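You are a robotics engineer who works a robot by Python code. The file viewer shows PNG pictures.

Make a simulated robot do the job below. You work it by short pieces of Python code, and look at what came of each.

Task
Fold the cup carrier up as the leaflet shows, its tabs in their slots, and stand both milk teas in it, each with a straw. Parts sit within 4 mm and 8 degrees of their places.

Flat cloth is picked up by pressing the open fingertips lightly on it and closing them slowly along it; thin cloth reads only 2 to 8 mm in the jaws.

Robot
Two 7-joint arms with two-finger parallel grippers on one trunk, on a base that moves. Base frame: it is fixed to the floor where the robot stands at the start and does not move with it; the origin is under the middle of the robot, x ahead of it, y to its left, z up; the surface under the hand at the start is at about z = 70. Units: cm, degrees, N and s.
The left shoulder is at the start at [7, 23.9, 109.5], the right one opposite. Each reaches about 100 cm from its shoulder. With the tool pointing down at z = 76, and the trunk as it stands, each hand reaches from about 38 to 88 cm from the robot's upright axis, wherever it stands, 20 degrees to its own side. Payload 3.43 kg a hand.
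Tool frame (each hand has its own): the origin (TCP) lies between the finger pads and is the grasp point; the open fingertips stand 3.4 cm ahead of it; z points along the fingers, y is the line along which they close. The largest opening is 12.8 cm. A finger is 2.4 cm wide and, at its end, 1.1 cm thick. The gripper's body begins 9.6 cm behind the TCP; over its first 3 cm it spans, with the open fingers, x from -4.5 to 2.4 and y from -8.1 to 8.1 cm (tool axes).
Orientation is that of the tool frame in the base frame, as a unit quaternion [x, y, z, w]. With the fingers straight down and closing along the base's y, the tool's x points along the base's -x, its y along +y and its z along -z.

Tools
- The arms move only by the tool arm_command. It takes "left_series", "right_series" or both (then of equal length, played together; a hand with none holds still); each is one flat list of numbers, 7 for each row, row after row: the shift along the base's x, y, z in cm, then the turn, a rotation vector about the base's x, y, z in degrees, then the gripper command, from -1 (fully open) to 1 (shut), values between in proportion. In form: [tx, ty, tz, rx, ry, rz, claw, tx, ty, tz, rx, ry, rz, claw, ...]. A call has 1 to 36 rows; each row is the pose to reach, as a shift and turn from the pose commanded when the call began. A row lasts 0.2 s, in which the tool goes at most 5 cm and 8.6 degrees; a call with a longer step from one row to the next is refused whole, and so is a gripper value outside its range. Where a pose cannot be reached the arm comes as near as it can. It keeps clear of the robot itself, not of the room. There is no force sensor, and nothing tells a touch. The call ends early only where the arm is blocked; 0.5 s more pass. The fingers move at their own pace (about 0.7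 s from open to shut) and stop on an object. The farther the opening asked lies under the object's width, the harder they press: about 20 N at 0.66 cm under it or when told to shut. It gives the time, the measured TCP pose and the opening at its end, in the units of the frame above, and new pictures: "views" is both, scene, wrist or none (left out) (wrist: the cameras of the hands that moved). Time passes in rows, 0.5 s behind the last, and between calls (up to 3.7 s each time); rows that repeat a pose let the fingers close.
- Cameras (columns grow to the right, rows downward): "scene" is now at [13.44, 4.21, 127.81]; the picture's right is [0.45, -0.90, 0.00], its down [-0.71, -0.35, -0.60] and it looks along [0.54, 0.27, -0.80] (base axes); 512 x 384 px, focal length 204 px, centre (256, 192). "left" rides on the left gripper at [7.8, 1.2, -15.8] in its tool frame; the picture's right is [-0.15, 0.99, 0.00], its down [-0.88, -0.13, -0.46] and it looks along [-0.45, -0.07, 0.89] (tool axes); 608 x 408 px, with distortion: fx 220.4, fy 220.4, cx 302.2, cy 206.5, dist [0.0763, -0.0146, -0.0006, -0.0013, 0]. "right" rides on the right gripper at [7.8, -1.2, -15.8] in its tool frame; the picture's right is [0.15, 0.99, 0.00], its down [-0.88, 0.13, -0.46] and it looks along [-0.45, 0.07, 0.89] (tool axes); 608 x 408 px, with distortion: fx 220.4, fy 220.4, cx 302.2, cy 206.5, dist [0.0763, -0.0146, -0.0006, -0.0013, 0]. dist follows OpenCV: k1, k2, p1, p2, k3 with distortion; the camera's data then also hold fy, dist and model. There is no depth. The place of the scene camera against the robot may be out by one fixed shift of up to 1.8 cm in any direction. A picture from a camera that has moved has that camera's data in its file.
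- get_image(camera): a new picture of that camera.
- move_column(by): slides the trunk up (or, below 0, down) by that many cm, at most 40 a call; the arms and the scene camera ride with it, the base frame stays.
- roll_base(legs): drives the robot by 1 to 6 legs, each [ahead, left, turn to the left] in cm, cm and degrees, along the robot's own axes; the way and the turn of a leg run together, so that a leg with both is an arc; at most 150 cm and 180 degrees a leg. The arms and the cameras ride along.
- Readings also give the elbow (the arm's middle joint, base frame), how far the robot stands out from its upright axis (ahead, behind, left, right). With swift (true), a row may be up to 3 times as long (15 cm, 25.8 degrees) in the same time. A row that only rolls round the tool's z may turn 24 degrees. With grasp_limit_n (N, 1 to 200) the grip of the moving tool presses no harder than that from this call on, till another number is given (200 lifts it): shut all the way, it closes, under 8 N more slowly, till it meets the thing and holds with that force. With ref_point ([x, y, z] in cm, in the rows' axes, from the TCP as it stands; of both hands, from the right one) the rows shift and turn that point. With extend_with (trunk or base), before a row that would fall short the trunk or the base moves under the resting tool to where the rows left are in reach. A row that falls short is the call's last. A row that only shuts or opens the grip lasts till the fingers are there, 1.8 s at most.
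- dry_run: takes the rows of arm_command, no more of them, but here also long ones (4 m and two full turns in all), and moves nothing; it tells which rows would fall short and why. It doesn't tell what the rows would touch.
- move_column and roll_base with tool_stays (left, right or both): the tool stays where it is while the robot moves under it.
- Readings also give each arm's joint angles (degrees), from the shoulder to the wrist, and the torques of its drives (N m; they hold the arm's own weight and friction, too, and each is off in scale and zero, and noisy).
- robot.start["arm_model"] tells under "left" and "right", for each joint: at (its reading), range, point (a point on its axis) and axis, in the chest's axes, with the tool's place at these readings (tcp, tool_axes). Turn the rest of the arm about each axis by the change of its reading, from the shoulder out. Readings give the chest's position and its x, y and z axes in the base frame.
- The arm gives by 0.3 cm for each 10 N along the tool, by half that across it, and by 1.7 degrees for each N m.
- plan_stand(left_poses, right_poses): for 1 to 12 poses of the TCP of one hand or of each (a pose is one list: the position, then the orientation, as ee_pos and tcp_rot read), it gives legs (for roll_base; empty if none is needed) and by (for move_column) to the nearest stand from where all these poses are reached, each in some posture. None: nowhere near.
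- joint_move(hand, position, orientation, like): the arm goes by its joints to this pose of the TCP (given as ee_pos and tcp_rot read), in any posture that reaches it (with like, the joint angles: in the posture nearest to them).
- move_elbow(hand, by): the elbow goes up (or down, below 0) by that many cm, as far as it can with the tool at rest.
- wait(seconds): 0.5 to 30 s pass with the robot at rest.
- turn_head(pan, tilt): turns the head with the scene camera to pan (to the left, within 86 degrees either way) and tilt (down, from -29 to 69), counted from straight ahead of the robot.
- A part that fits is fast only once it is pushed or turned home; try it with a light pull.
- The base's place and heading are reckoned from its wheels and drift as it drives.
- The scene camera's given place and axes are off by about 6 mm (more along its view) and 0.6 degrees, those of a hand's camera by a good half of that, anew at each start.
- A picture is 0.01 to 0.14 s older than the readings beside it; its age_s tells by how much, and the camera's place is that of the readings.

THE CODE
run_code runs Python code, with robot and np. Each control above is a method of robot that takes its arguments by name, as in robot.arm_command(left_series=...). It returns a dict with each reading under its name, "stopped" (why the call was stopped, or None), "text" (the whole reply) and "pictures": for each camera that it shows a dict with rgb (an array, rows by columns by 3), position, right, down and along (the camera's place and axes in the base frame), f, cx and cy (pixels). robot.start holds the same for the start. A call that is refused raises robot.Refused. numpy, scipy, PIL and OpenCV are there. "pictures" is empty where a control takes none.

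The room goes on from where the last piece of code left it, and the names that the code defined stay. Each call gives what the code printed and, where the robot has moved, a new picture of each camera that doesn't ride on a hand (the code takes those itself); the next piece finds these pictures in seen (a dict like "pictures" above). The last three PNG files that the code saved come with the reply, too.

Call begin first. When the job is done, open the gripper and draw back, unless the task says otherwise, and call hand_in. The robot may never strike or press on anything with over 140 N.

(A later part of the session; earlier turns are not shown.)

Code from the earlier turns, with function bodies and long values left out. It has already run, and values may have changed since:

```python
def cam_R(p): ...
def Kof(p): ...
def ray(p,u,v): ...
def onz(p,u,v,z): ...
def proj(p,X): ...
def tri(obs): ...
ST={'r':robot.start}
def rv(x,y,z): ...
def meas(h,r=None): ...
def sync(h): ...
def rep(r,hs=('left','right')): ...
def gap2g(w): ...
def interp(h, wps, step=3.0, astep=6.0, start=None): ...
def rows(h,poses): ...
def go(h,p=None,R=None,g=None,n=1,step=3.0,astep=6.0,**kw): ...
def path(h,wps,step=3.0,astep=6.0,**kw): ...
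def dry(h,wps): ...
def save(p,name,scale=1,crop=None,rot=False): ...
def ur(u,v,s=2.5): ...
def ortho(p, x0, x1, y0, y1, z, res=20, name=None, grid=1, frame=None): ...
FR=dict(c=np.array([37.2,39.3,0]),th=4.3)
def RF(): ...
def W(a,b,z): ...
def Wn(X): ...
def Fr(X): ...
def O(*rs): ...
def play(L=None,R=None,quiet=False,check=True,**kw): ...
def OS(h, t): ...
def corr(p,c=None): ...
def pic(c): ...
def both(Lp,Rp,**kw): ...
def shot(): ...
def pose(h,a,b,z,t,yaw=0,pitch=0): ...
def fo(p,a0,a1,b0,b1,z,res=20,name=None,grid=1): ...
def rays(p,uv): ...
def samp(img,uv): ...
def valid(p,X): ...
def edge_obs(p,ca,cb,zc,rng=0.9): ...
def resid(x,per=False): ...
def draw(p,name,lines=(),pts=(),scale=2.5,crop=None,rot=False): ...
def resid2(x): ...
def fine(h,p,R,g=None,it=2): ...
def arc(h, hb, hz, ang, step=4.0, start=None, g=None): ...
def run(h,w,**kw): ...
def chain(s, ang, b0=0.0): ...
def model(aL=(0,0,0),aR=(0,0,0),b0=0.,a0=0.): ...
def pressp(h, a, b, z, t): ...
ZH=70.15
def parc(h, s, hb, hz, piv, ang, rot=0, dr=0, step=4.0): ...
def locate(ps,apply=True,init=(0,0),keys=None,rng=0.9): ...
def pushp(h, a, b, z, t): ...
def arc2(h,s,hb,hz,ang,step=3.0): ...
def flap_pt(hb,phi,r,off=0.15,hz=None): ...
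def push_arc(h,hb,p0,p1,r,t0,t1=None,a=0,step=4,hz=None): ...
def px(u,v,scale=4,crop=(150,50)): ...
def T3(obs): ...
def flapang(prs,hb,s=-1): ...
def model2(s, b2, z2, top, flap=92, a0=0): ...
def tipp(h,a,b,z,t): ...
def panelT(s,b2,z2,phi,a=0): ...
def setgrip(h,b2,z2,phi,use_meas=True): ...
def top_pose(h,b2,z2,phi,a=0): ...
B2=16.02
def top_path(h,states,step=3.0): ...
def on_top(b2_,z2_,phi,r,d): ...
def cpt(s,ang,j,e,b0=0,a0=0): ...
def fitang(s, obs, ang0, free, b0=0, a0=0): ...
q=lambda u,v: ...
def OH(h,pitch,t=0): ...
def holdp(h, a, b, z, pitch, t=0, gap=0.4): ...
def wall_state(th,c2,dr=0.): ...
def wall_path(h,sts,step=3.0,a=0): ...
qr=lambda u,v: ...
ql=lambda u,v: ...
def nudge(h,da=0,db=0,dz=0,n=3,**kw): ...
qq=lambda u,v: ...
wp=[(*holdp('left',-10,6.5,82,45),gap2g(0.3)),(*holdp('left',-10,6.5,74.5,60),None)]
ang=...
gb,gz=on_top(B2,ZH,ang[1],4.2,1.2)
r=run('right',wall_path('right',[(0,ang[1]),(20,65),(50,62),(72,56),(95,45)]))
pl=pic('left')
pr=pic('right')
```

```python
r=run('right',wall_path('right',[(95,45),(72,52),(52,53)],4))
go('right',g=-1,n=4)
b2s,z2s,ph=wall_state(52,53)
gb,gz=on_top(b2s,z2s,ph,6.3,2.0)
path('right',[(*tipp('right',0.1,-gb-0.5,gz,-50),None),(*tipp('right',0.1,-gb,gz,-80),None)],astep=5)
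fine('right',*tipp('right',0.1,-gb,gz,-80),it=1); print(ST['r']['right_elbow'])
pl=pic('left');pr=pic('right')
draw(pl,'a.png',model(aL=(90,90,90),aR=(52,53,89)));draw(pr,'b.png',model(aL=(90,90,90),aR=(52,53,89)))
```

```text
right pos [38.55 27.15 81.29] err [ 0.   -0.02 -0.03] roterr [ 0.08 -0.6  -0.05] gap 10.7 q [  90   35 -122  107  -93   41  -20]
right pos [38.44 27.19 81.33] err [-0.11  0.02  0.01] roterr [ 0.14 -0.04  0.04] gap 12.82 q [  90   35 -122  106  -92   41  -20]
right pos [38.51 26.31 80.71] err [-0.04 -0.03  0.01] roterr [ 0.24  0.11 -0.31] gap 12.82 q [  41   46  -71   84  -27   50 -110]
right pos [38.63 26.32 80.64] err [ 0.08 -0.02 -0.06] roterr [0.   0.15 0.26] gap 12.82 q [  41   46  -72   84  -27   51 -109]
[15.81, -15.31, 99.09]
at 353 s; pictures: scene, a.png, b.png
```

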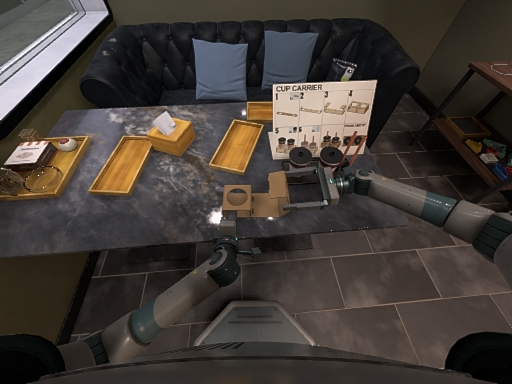

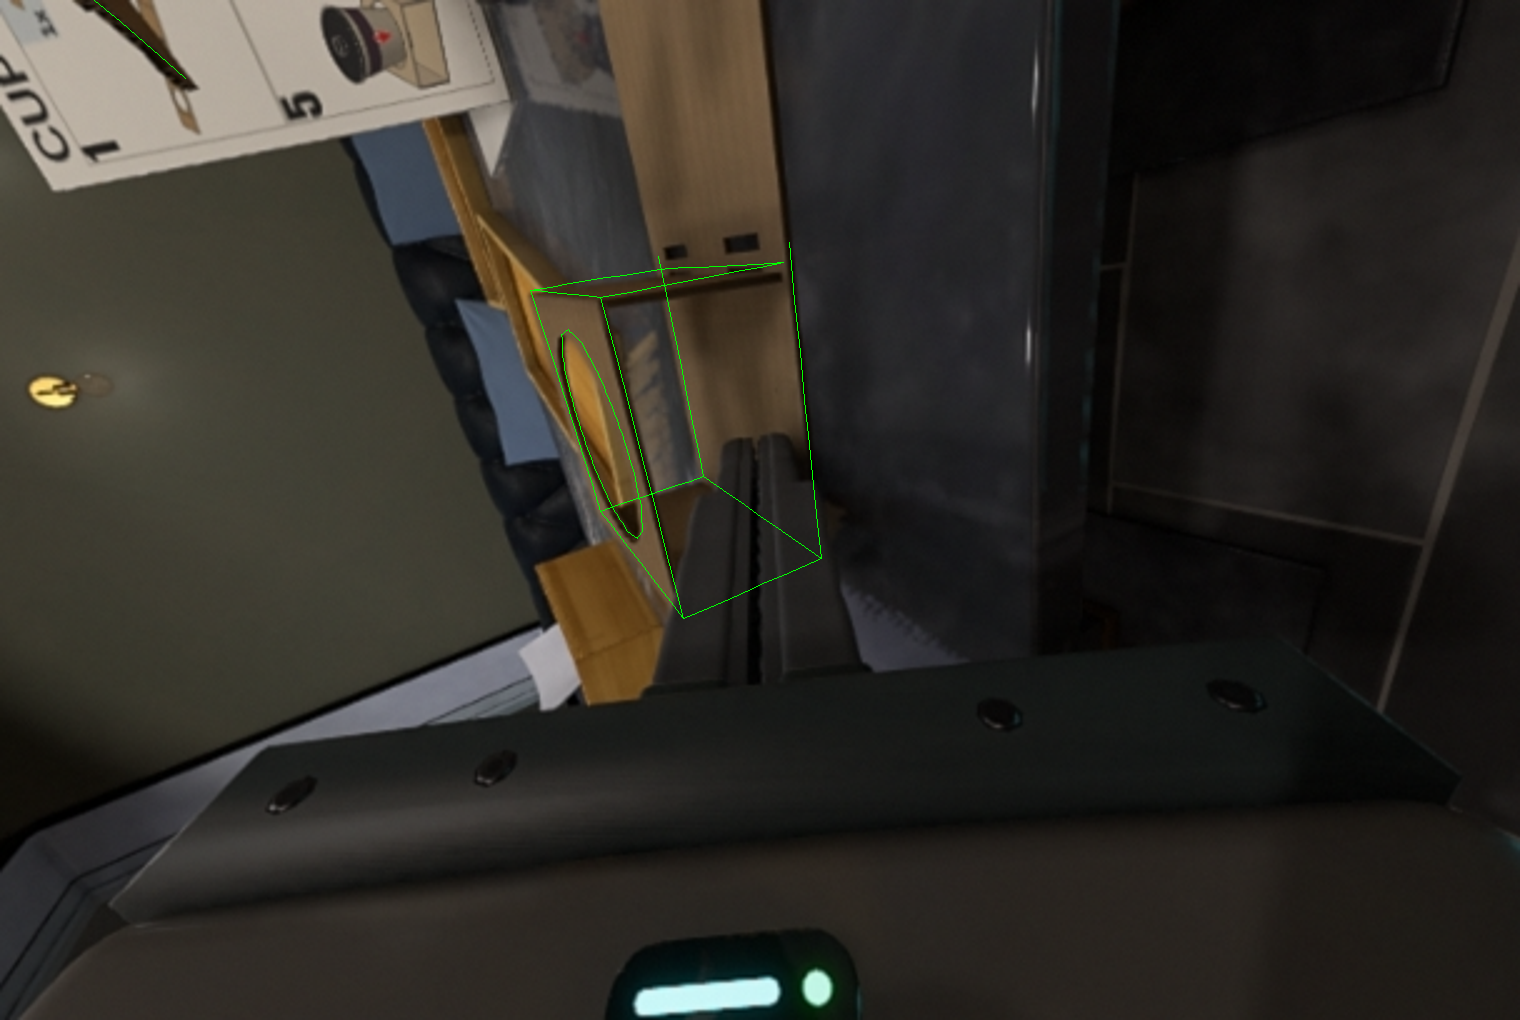

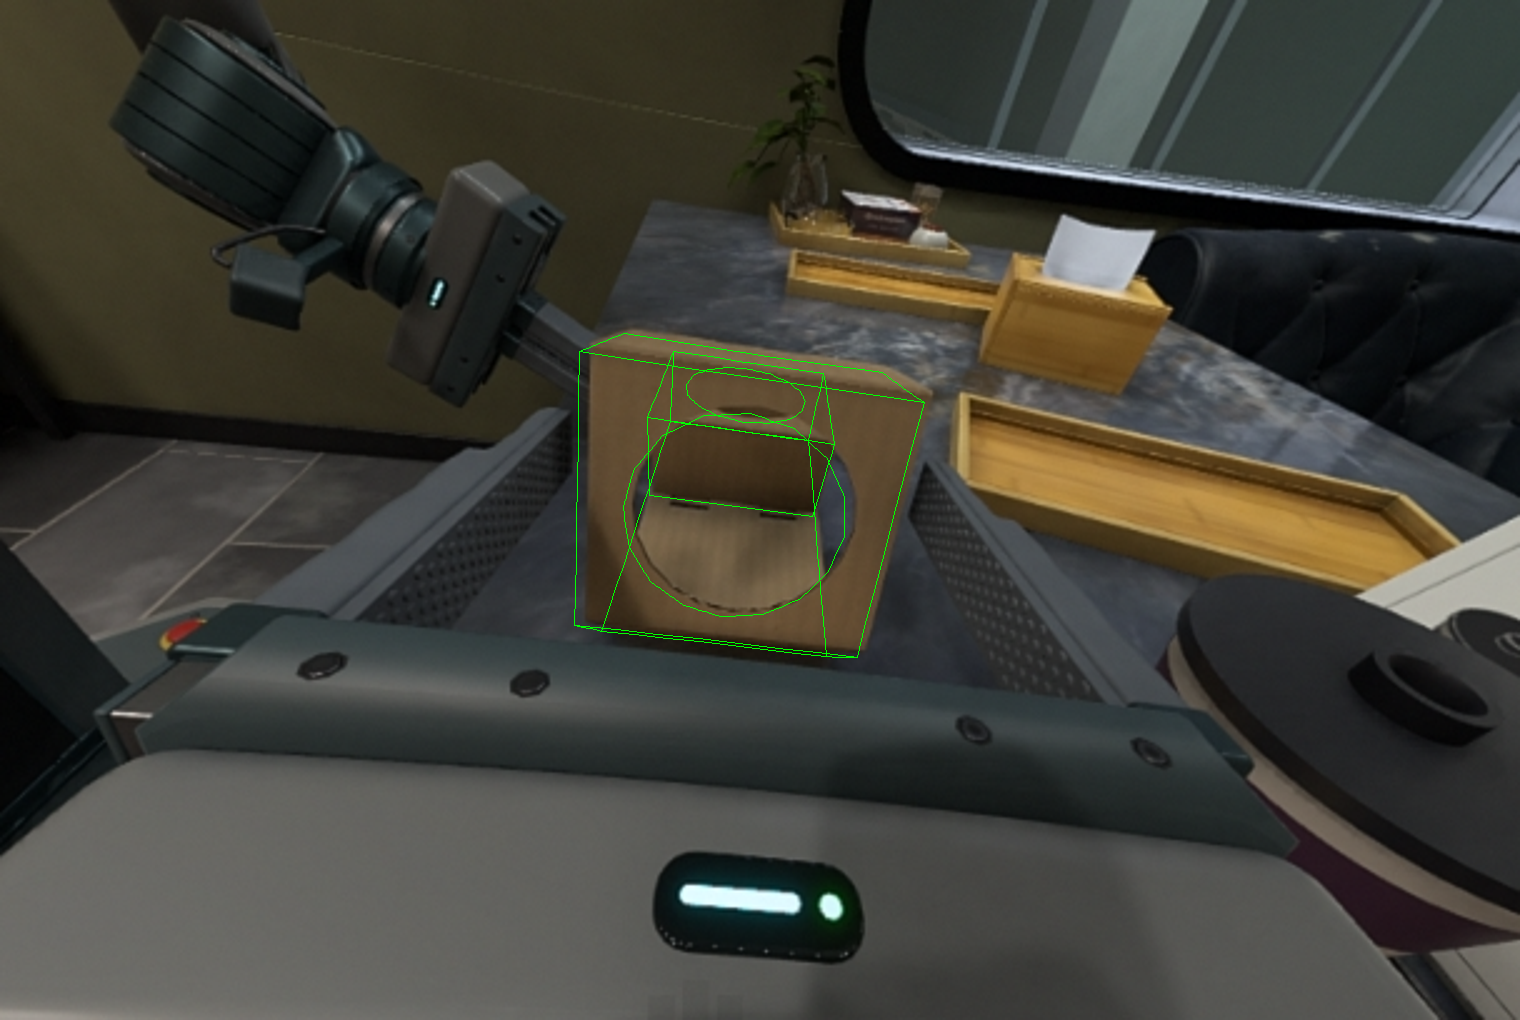

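```python
ang,bb,aa=fitang(-1,[(pr,2,-1,q(590,350)),(pr,2,1,q(931,397)),(pr,1,-1,q(585,620)),(pr,1,1,q(866,651)),(pr,3,-1,q(631,331)),(pr,3,1,q(889,370))],(52,53,89),[0,1,2,'a'],b0=0.1)
nudge('right',da=aa-0.15)
go('right',g=gap2g(11.3),n=3)
r=go('right',g=gap2g(9.9),n=6,grasp_limit_n=20)
assert r['right_finger_gap']>10.5
FR['c']=W(0,0.1,0)
sync('right'); setgrip('right',*wall_state(ang[0],ang[1]))
r=run('right',wall_path('right',[(ang[0],ang[1]),(56,75),(63,86),(70,90)])); print(r['right_joint torques'])
pl=pic('left');pr=pic('right')
draw(pl,'a.png',model(aL=(90,90,90),aR=(70,90,89)),scale=6,crop=(130,0,360,160));draw(pr,'b.png',model(aL=(90,90,90),aR=(70,90,89)))
```

```text
fit ([np.float64(53.50098169092704), np.float64(51.453645050581386), np.float64(89.14366276178522)], 0.1, np.float64(0.28303459337205805)) res [ 0.11 -1.14  0.6   0.45 -0.6   0.04 -0.74  0.68  0.62  0.01 -0.04  0.  ]
right pos [38.59 26.42 80.61] err [-0.09  0.07 -0.09] roterr [-0.34  0.13  0.15] gap 12.82 q [  41   46  -72   83  -27   51 -109]
right pos [38.68 26.42 80.58] err [-0.    0.07 -0.12] roterr [-0.04 -0.27  0.01] gap 11.32 q [  41   46  -72   83  -27   51 -110]
right pos [38.73 26.37 80.61] err [ 0.05  0.02 -0.09] roterr [ 0.08 -0.26  0.13] gap 10.68 q [  41   46  -71   83  -27   51 -110]
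right pos [38.22 32.69 78.75] err [-0.06  0.03 -0.05] roterr [-0.07 -0.54  0.13] gap 10.68 q [  90   28 -126  103  -90   30  -19]
[30.21, -0.42, 11.04, -0.84, 0.26, -0.54, -0.08]
at 361 s; pictures: scene, a.png, b.png
```

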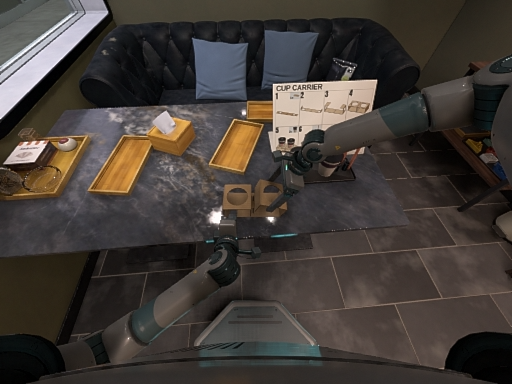

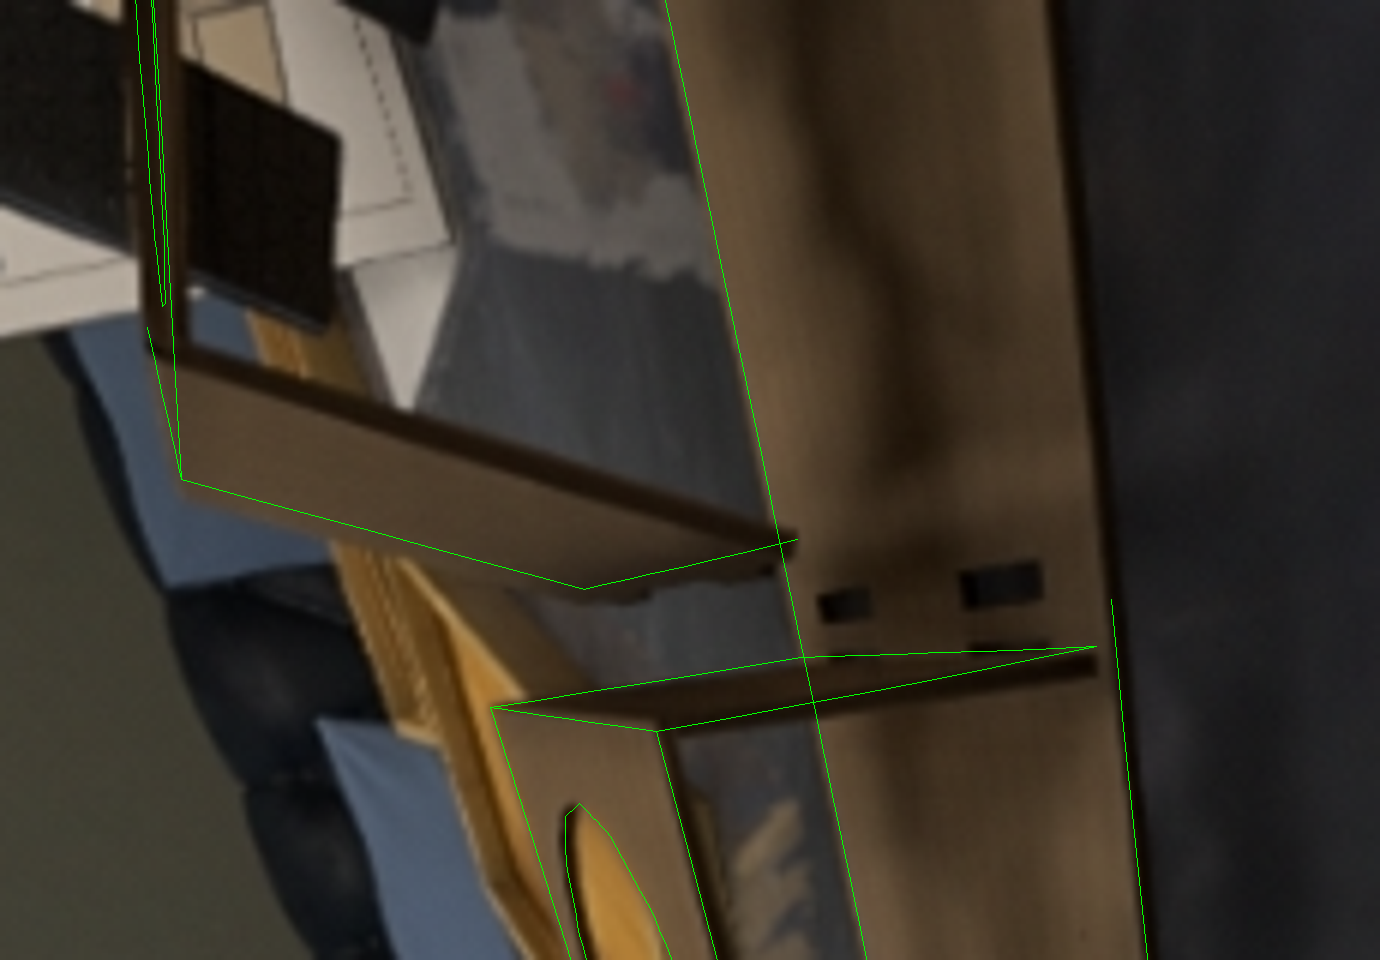

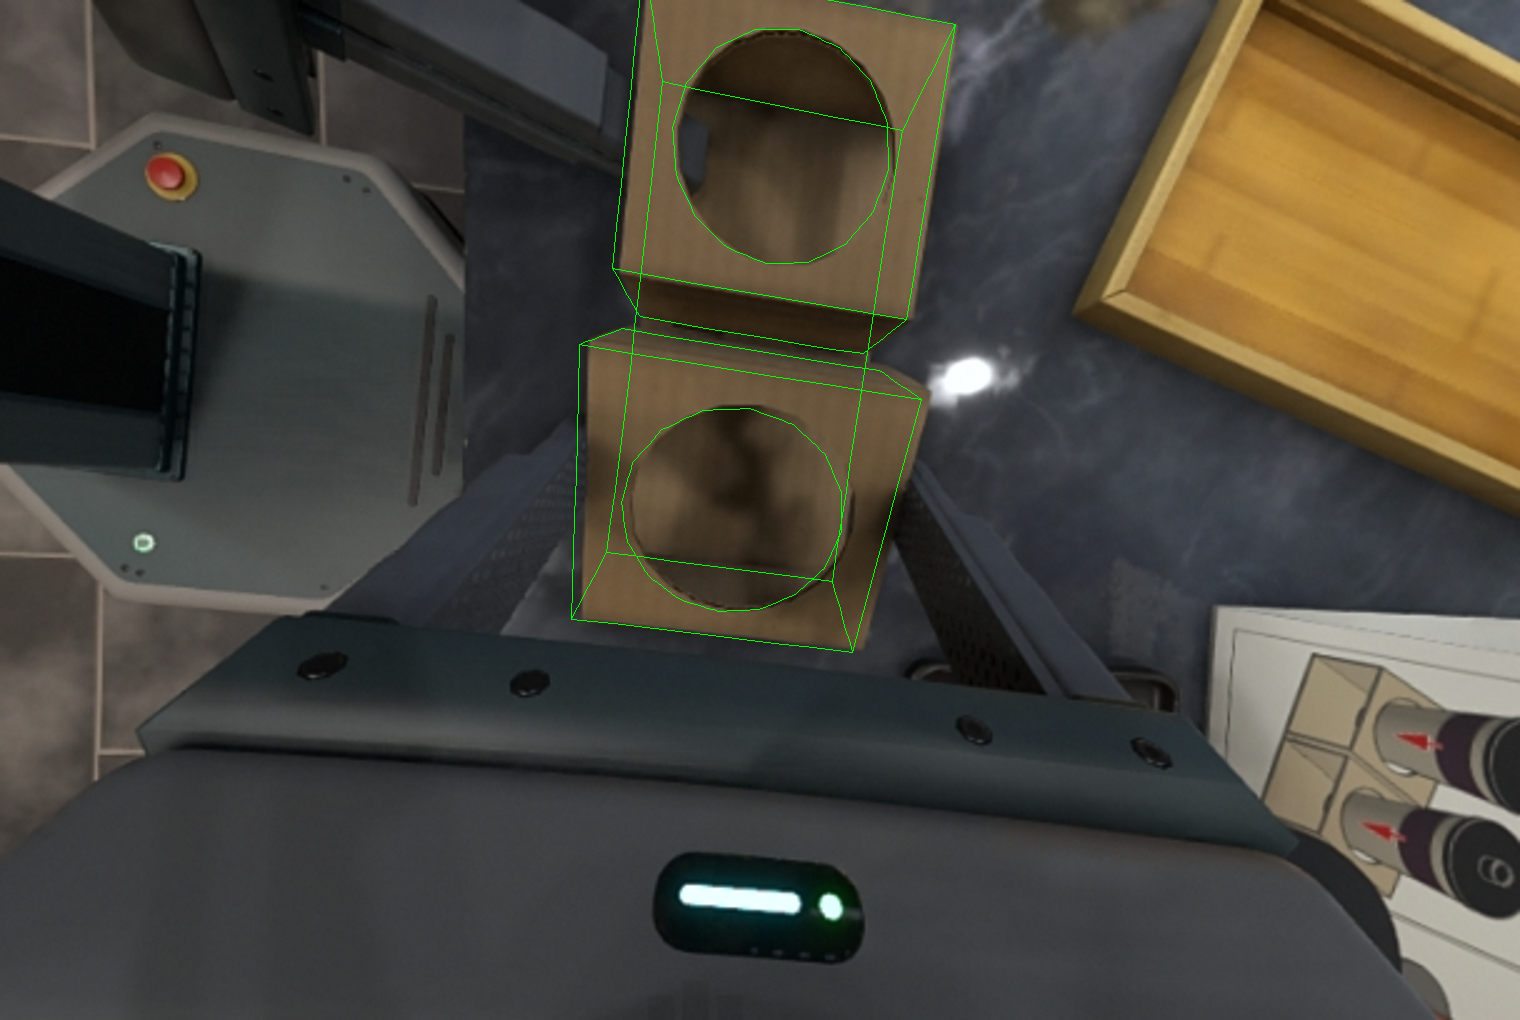

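```python
r=run('right',wall_path('right',[(70,90),(84,90.5)],2)); print(r['right_joint torques'])
pl=pic('left');pr=pic('right')
def zl(p,name): 
    im=draw(p,None,[],scale=14,crop=(220,65,330,135)); im.save(name)
zl(pl,'a.png'); draw(pr,'b.png',[],scale=5,crop=(200,60,420,270))
```

```text
right pos [38.13 34.77 77.81] err [-0.    0.09  0.04] roterr [ 0.06 -0.45  0.21] gap 10.68 q [  90   19 -125  100  -96   45   -7]
[32.49, 0.76, 13.21, -2.94, 0.19, -0.46, 0.29]
at 363 s; pictures: scene, a.png, b.png
```

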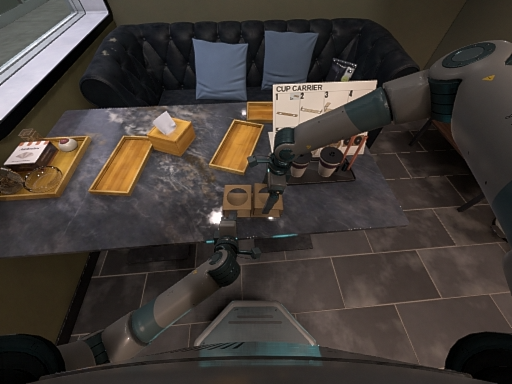

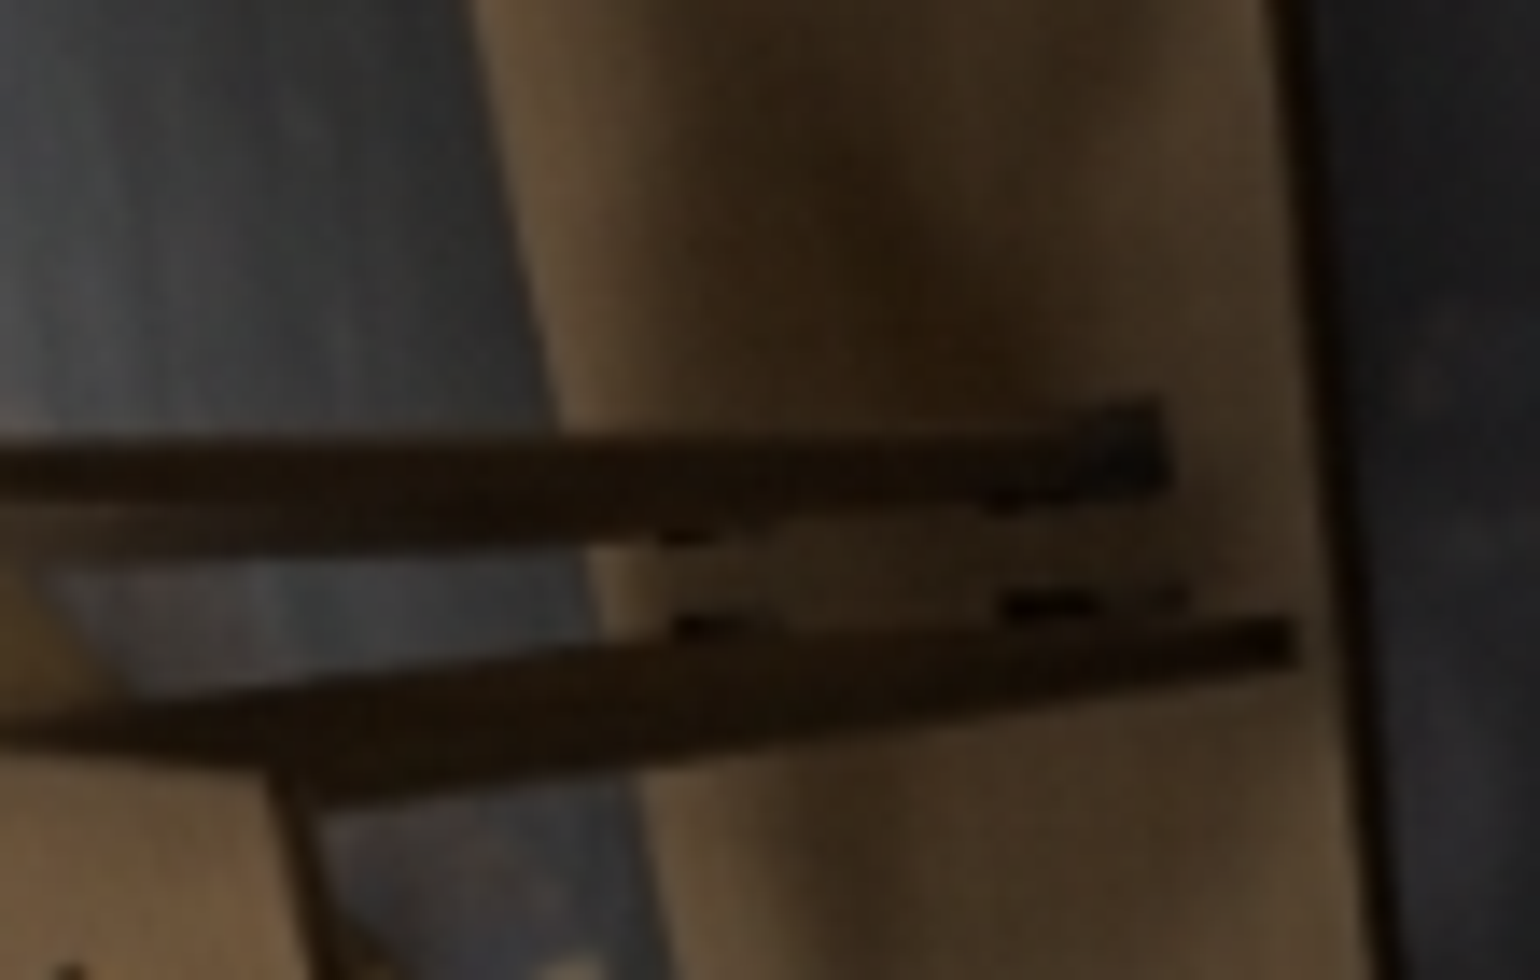

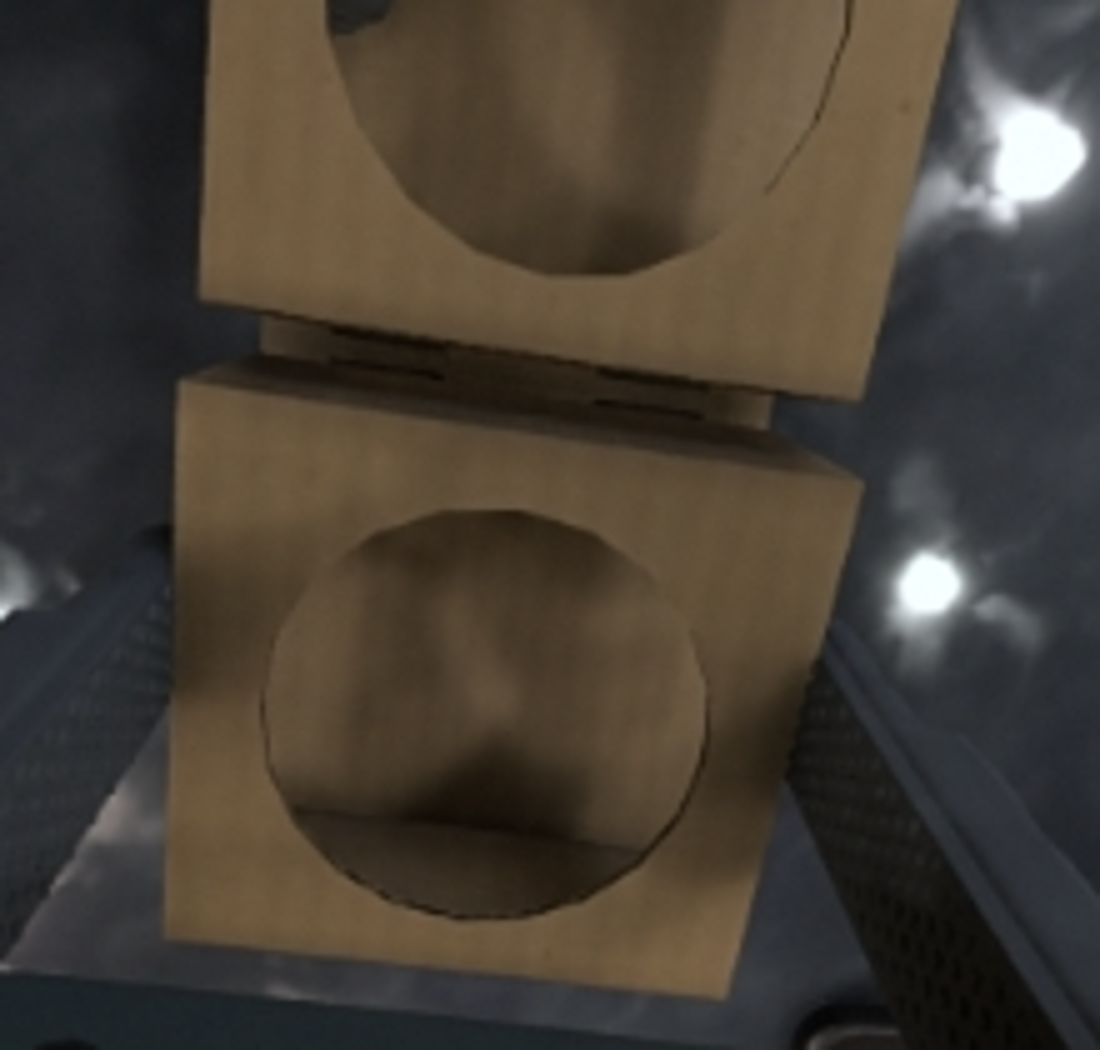

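```python
from scipy.optimize import brentq
tb=chain(1,(84,90.5,89))[-1]; print(tb)
def st_for(top,b): 
    th=brentq(lambda t:chain(1,(t,top-t,89))[-1][0]-b,60,120); return (th,top-th)
sts=[(84,90.5)]+[st_for(t,tb[0]) for t in (176,177.5,179)]; print(sts,chain(1,(*sts[-1],89))[-1])
r=run('right',wall_path('right',sts,1)); print(r['right_joint torques'])
pl=pic('left');pr=pic('right')
zl(pl,'a.png'); draw(pr,'b.png',[],scale=9,crop=(230,100,390,170))
```

```text
[ 0.45 70.95]
[(84, 90.5), (85.31848296027712, 90.68151703972288), (86.70831682425889, 90.79168317574111), (88.16900921829563, 90.83099078170437)] [ 0.45 70.16]
right pos [37.98 35.26 77.28] err [-0.12  0.03 -0.07] roterr [-0.15 -0.45  0.06] gap 10.68 q [  90   16 -126   99  -96   49   -5]
[31.67, -0.18, 11.53, -1.42, 0.13, -0.43, -0.15]
at 365 s; pictures: scene, a.png, b.png
```

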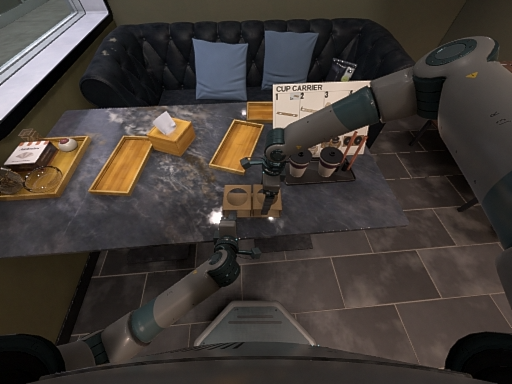

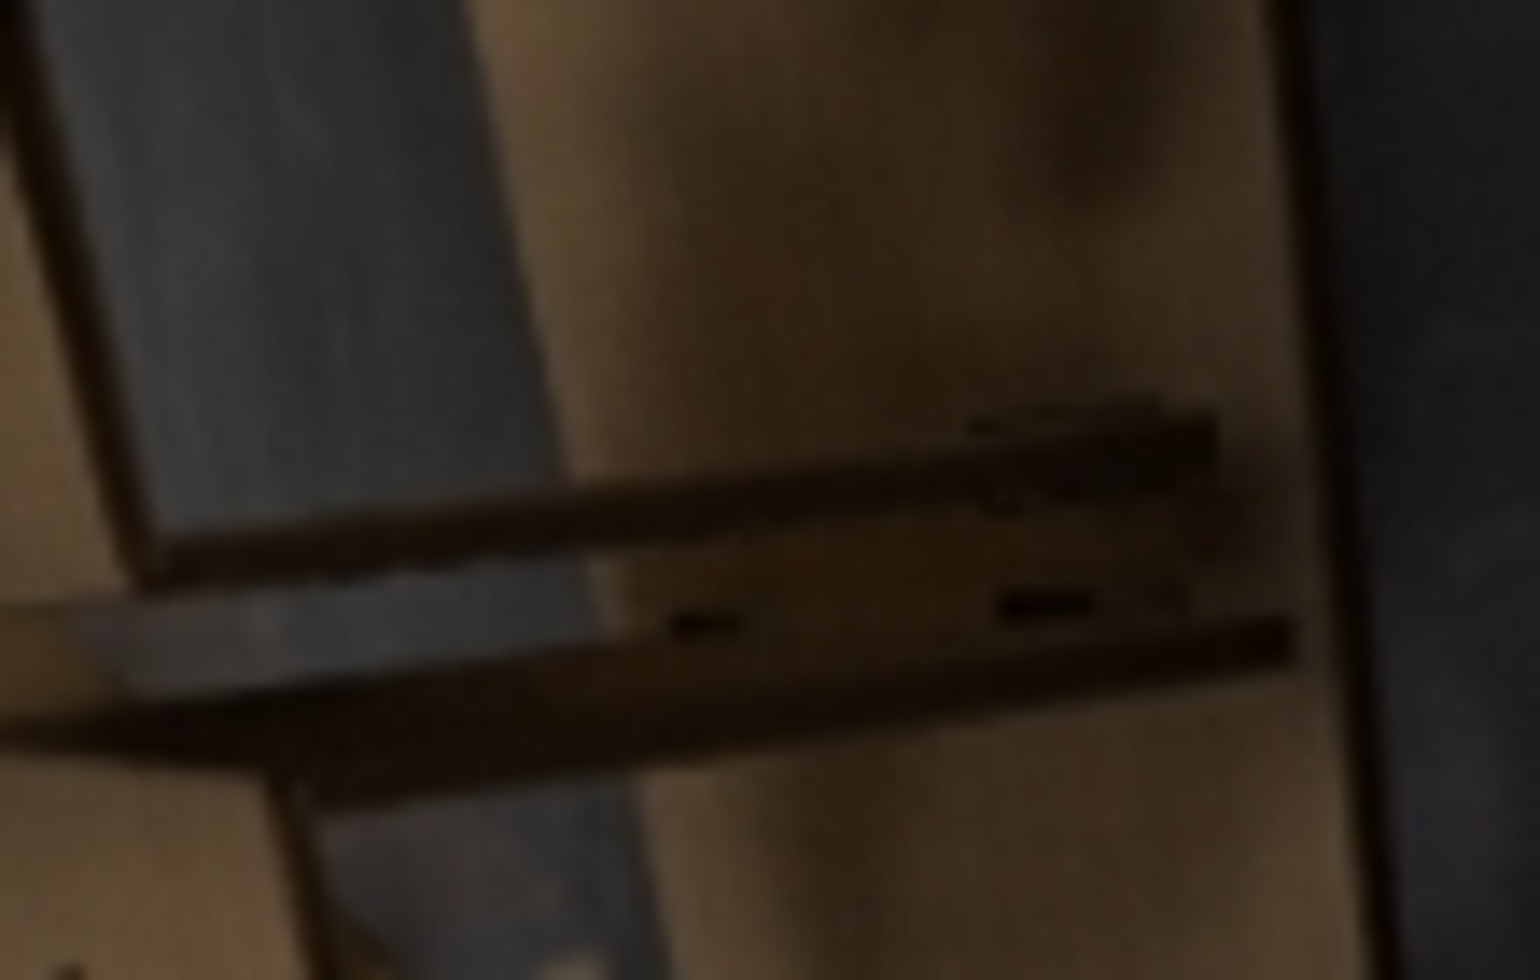

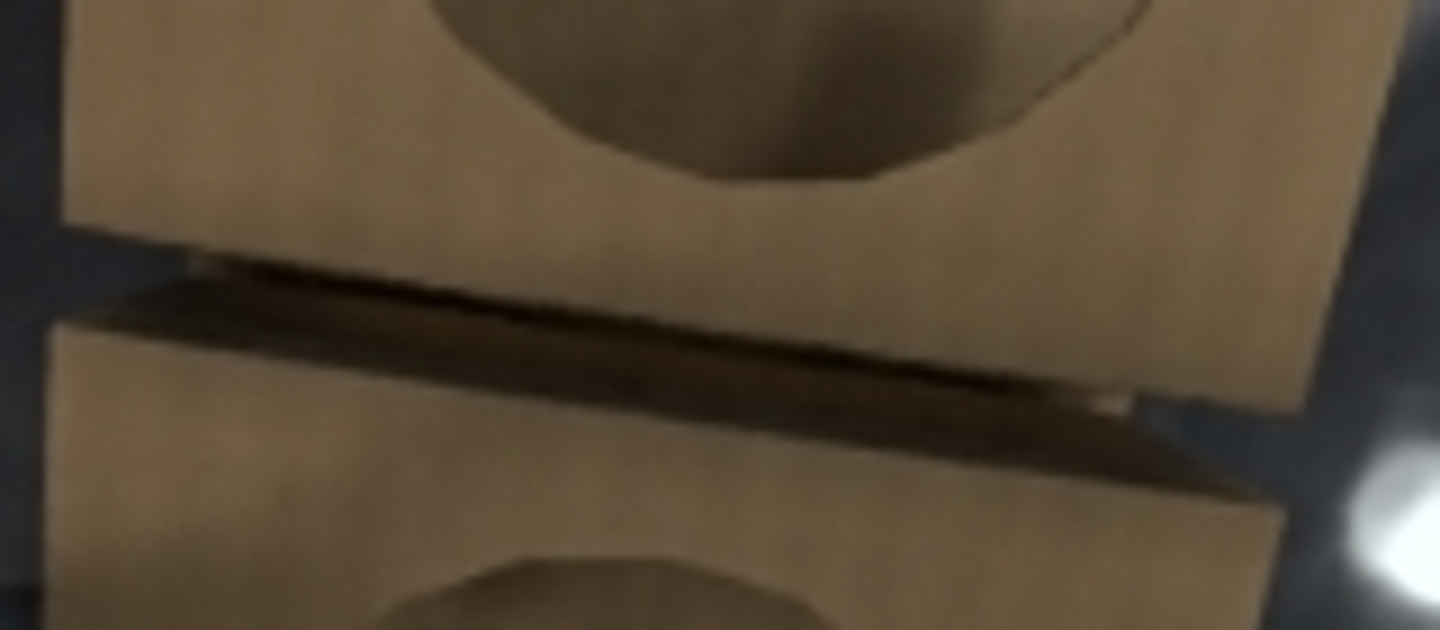

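```python
r=run('right',arc2('right',-1,10.55,75.7,1.8,0.6)); print(r['right_joint torques'])
pl=pic('left');zl(pl,'a.png')
r=run('right',arc2('right',-1,10.55,75.7,1.5,0.6)); print(r['right_joint torques'])
r=nudge('right',dz=-0.25); print(r['right_joint torques'])
pl=pic('left');pr=pic('right')
zl(pl,'b.png'); draw(pr,'c.png',[],scale=9,crop=(230,100,390,170))
```

```text
right pos [37.93 35.44 77.17] err [-0.16  0.16 -0.  ] roterr [ 0.35 -0.53  0.14] gap 10.68 q [  90   14 -126   98  -96   50   -5]
[31.88, -0.24, 11.47, -3.02, 0.08, -0.22, 0.13]
right pos [37.97 35.61 77.17] err [-0.12  0.3   0.15] roterr [ 0.39 -0.48  0.06] gap 10.68 q [  90   14 -126   97  -95   51   -5]
[30.86, 0.98, 7.74, -3.11, -0.01, 0.58, 0.08]
right pos [37.97 35.61 77.17] err [-0.12  0.3   0.4 ] roterr [ 0.23 -0.49  0.06] gap 10.68 q [  90   14 -126   97  -95   51   -5]
[28.73, 2.2, 6.79, -4.34, -0.05, 0.8, 0.12]
at 367 s; pictures: scene, a.png, b.png, c.png
```

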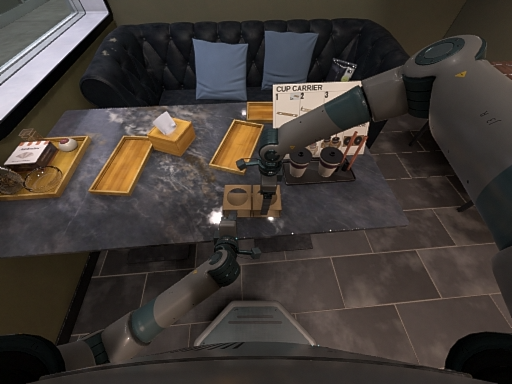

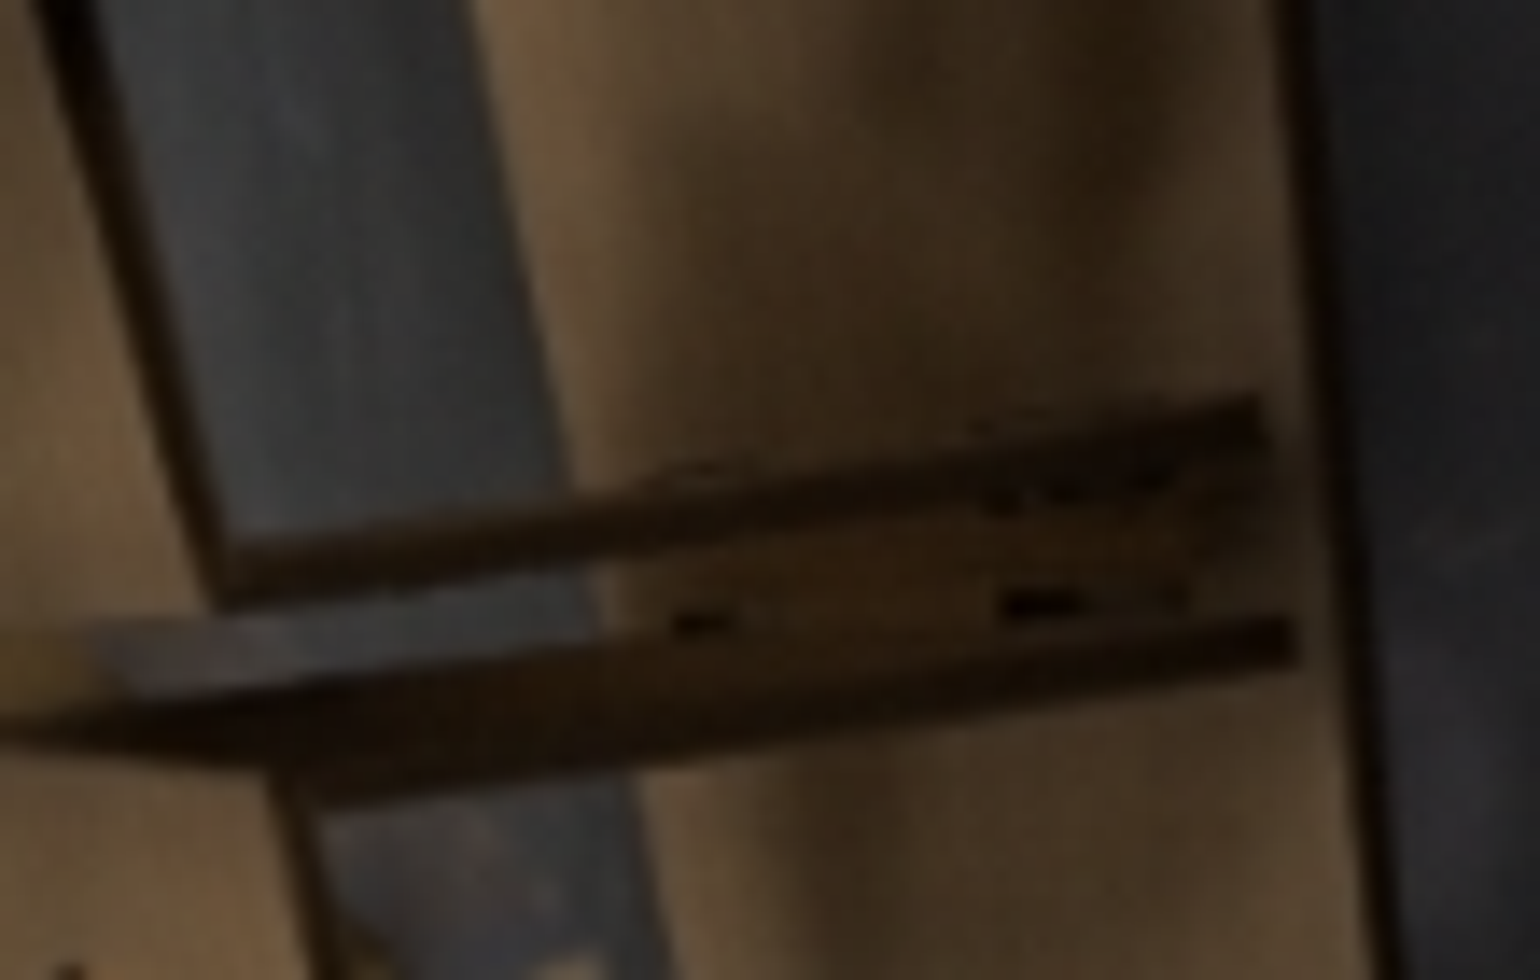

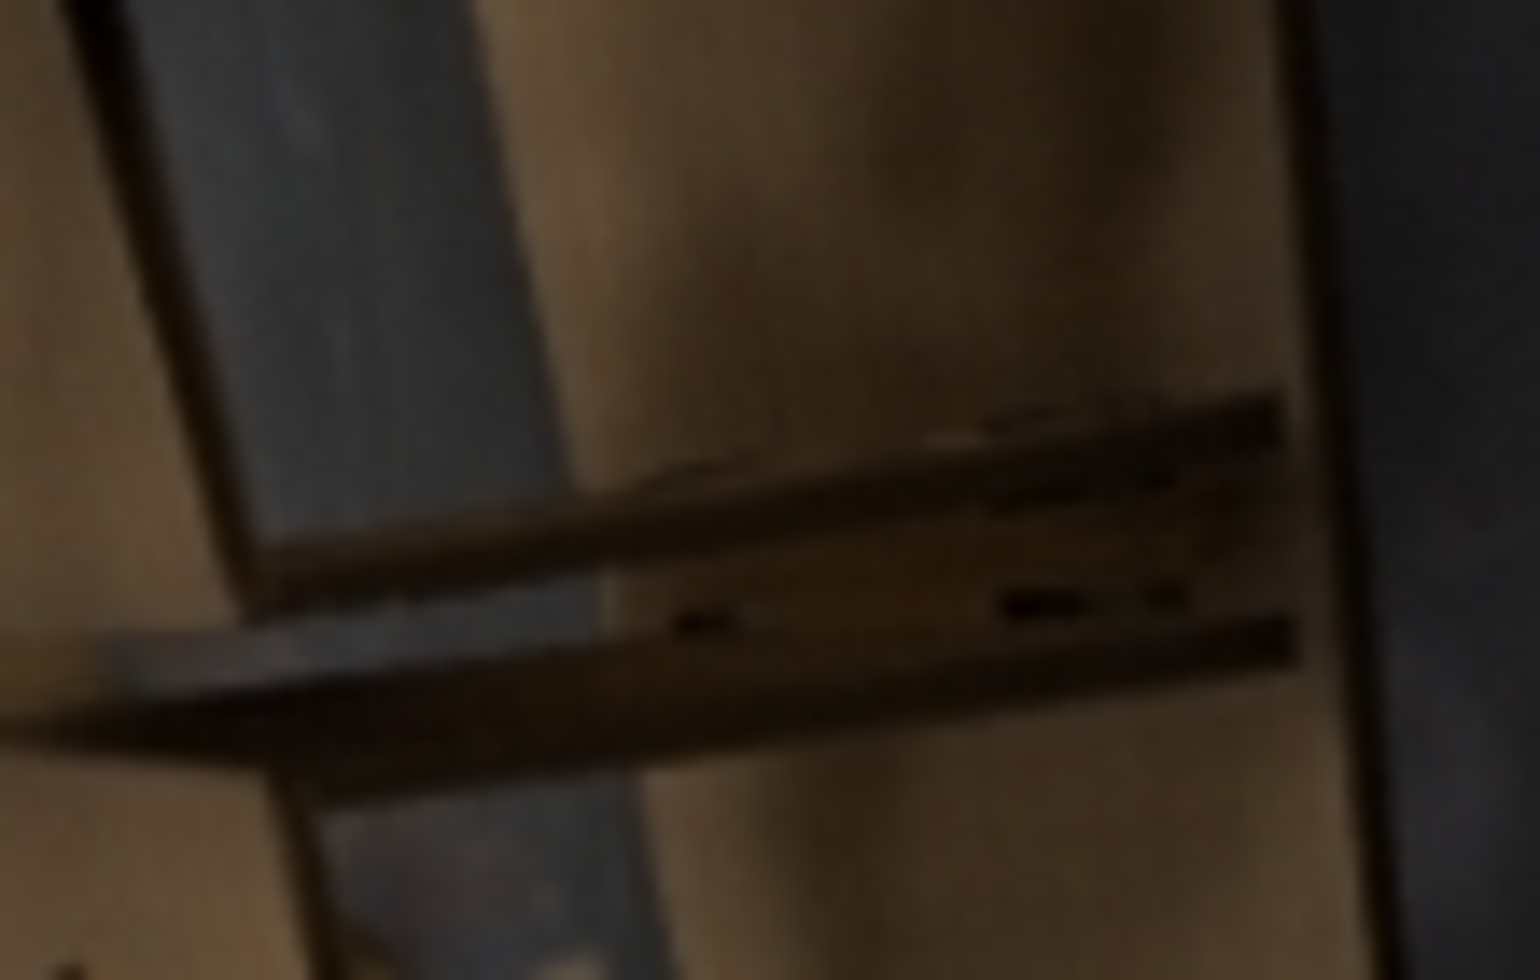

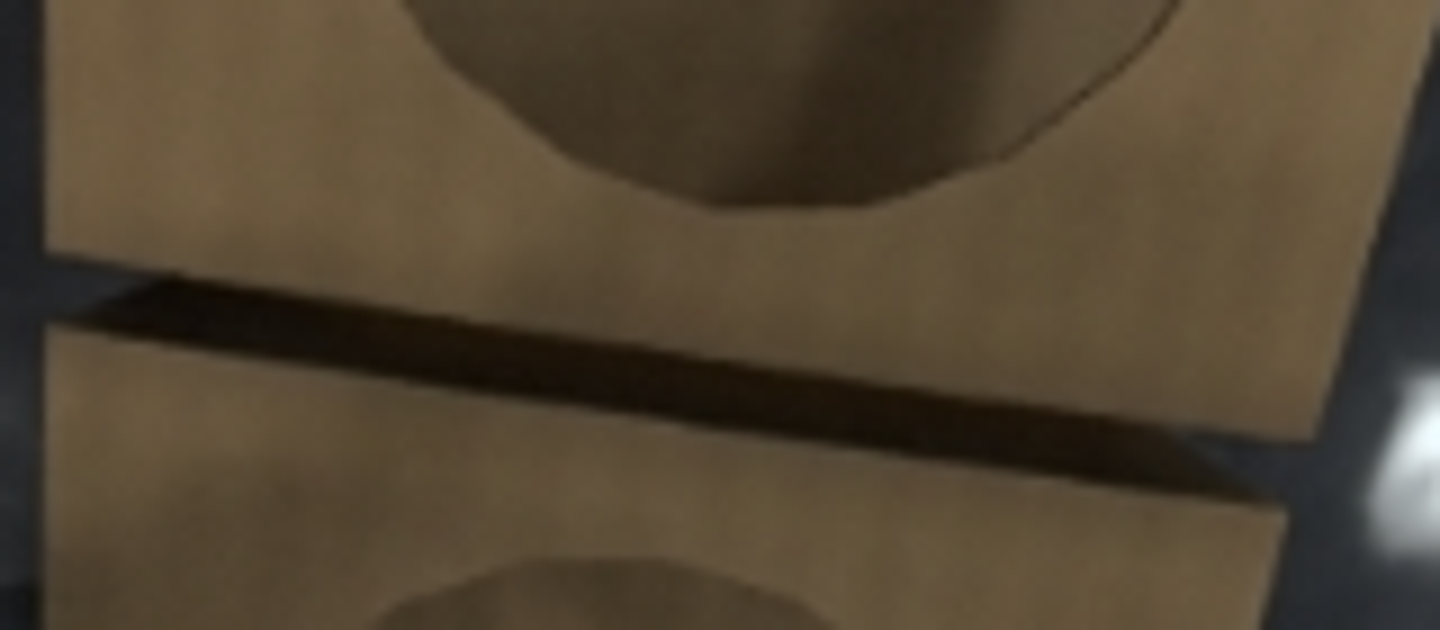

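```python
r=nudge('right',db=0.15,dz=0.35); print(r['right_joint torques'])
go('right',g=gap2g(11.5),n=5); go('right',g=-1,n=3)
robot.wait(seconds=1)
pl=pic('left');zl(pl,'a.png')
nudge('right',dz=7)
pr=pic('right');draw(pr,'b.png',model(aL=(90,90,90),aR=(90,90,90)))
```

```text
right pos [37.98 35.61 77.17] err [-0.1   0.15  0.05] roterr [ 0.23 -0.49  0.06] gap 10.68 q [  90   14 -126   97  -95   51   -5]
[33.41, 1.55, 10.67, -3.8, -0.15, 0.36, 0.19]
right pos [38.1  35.63 77.08] err [ 0.02  0.17 -0.04] roterr [-0.19 -0.1   0.07] gap 11.55 q [  90   13 -126   97  -94   52   -5]
right pos [37.98 35.45 77.04] err [-0.1  -0.01 -0.08] roterr [-0.28 -0.02  0.08] gap 12.82 q [  90   13 -126   97  -94   52   -5]
right pos [38.08 35.65 84.06] err [ 0.    0.19 -0.06] roterr [-0.19 -0.1   0.07] gap 12.82 q [  97   15 -124  102  -89   55   -5]
at 373 s; pictures: scene, a.png, b.png
```

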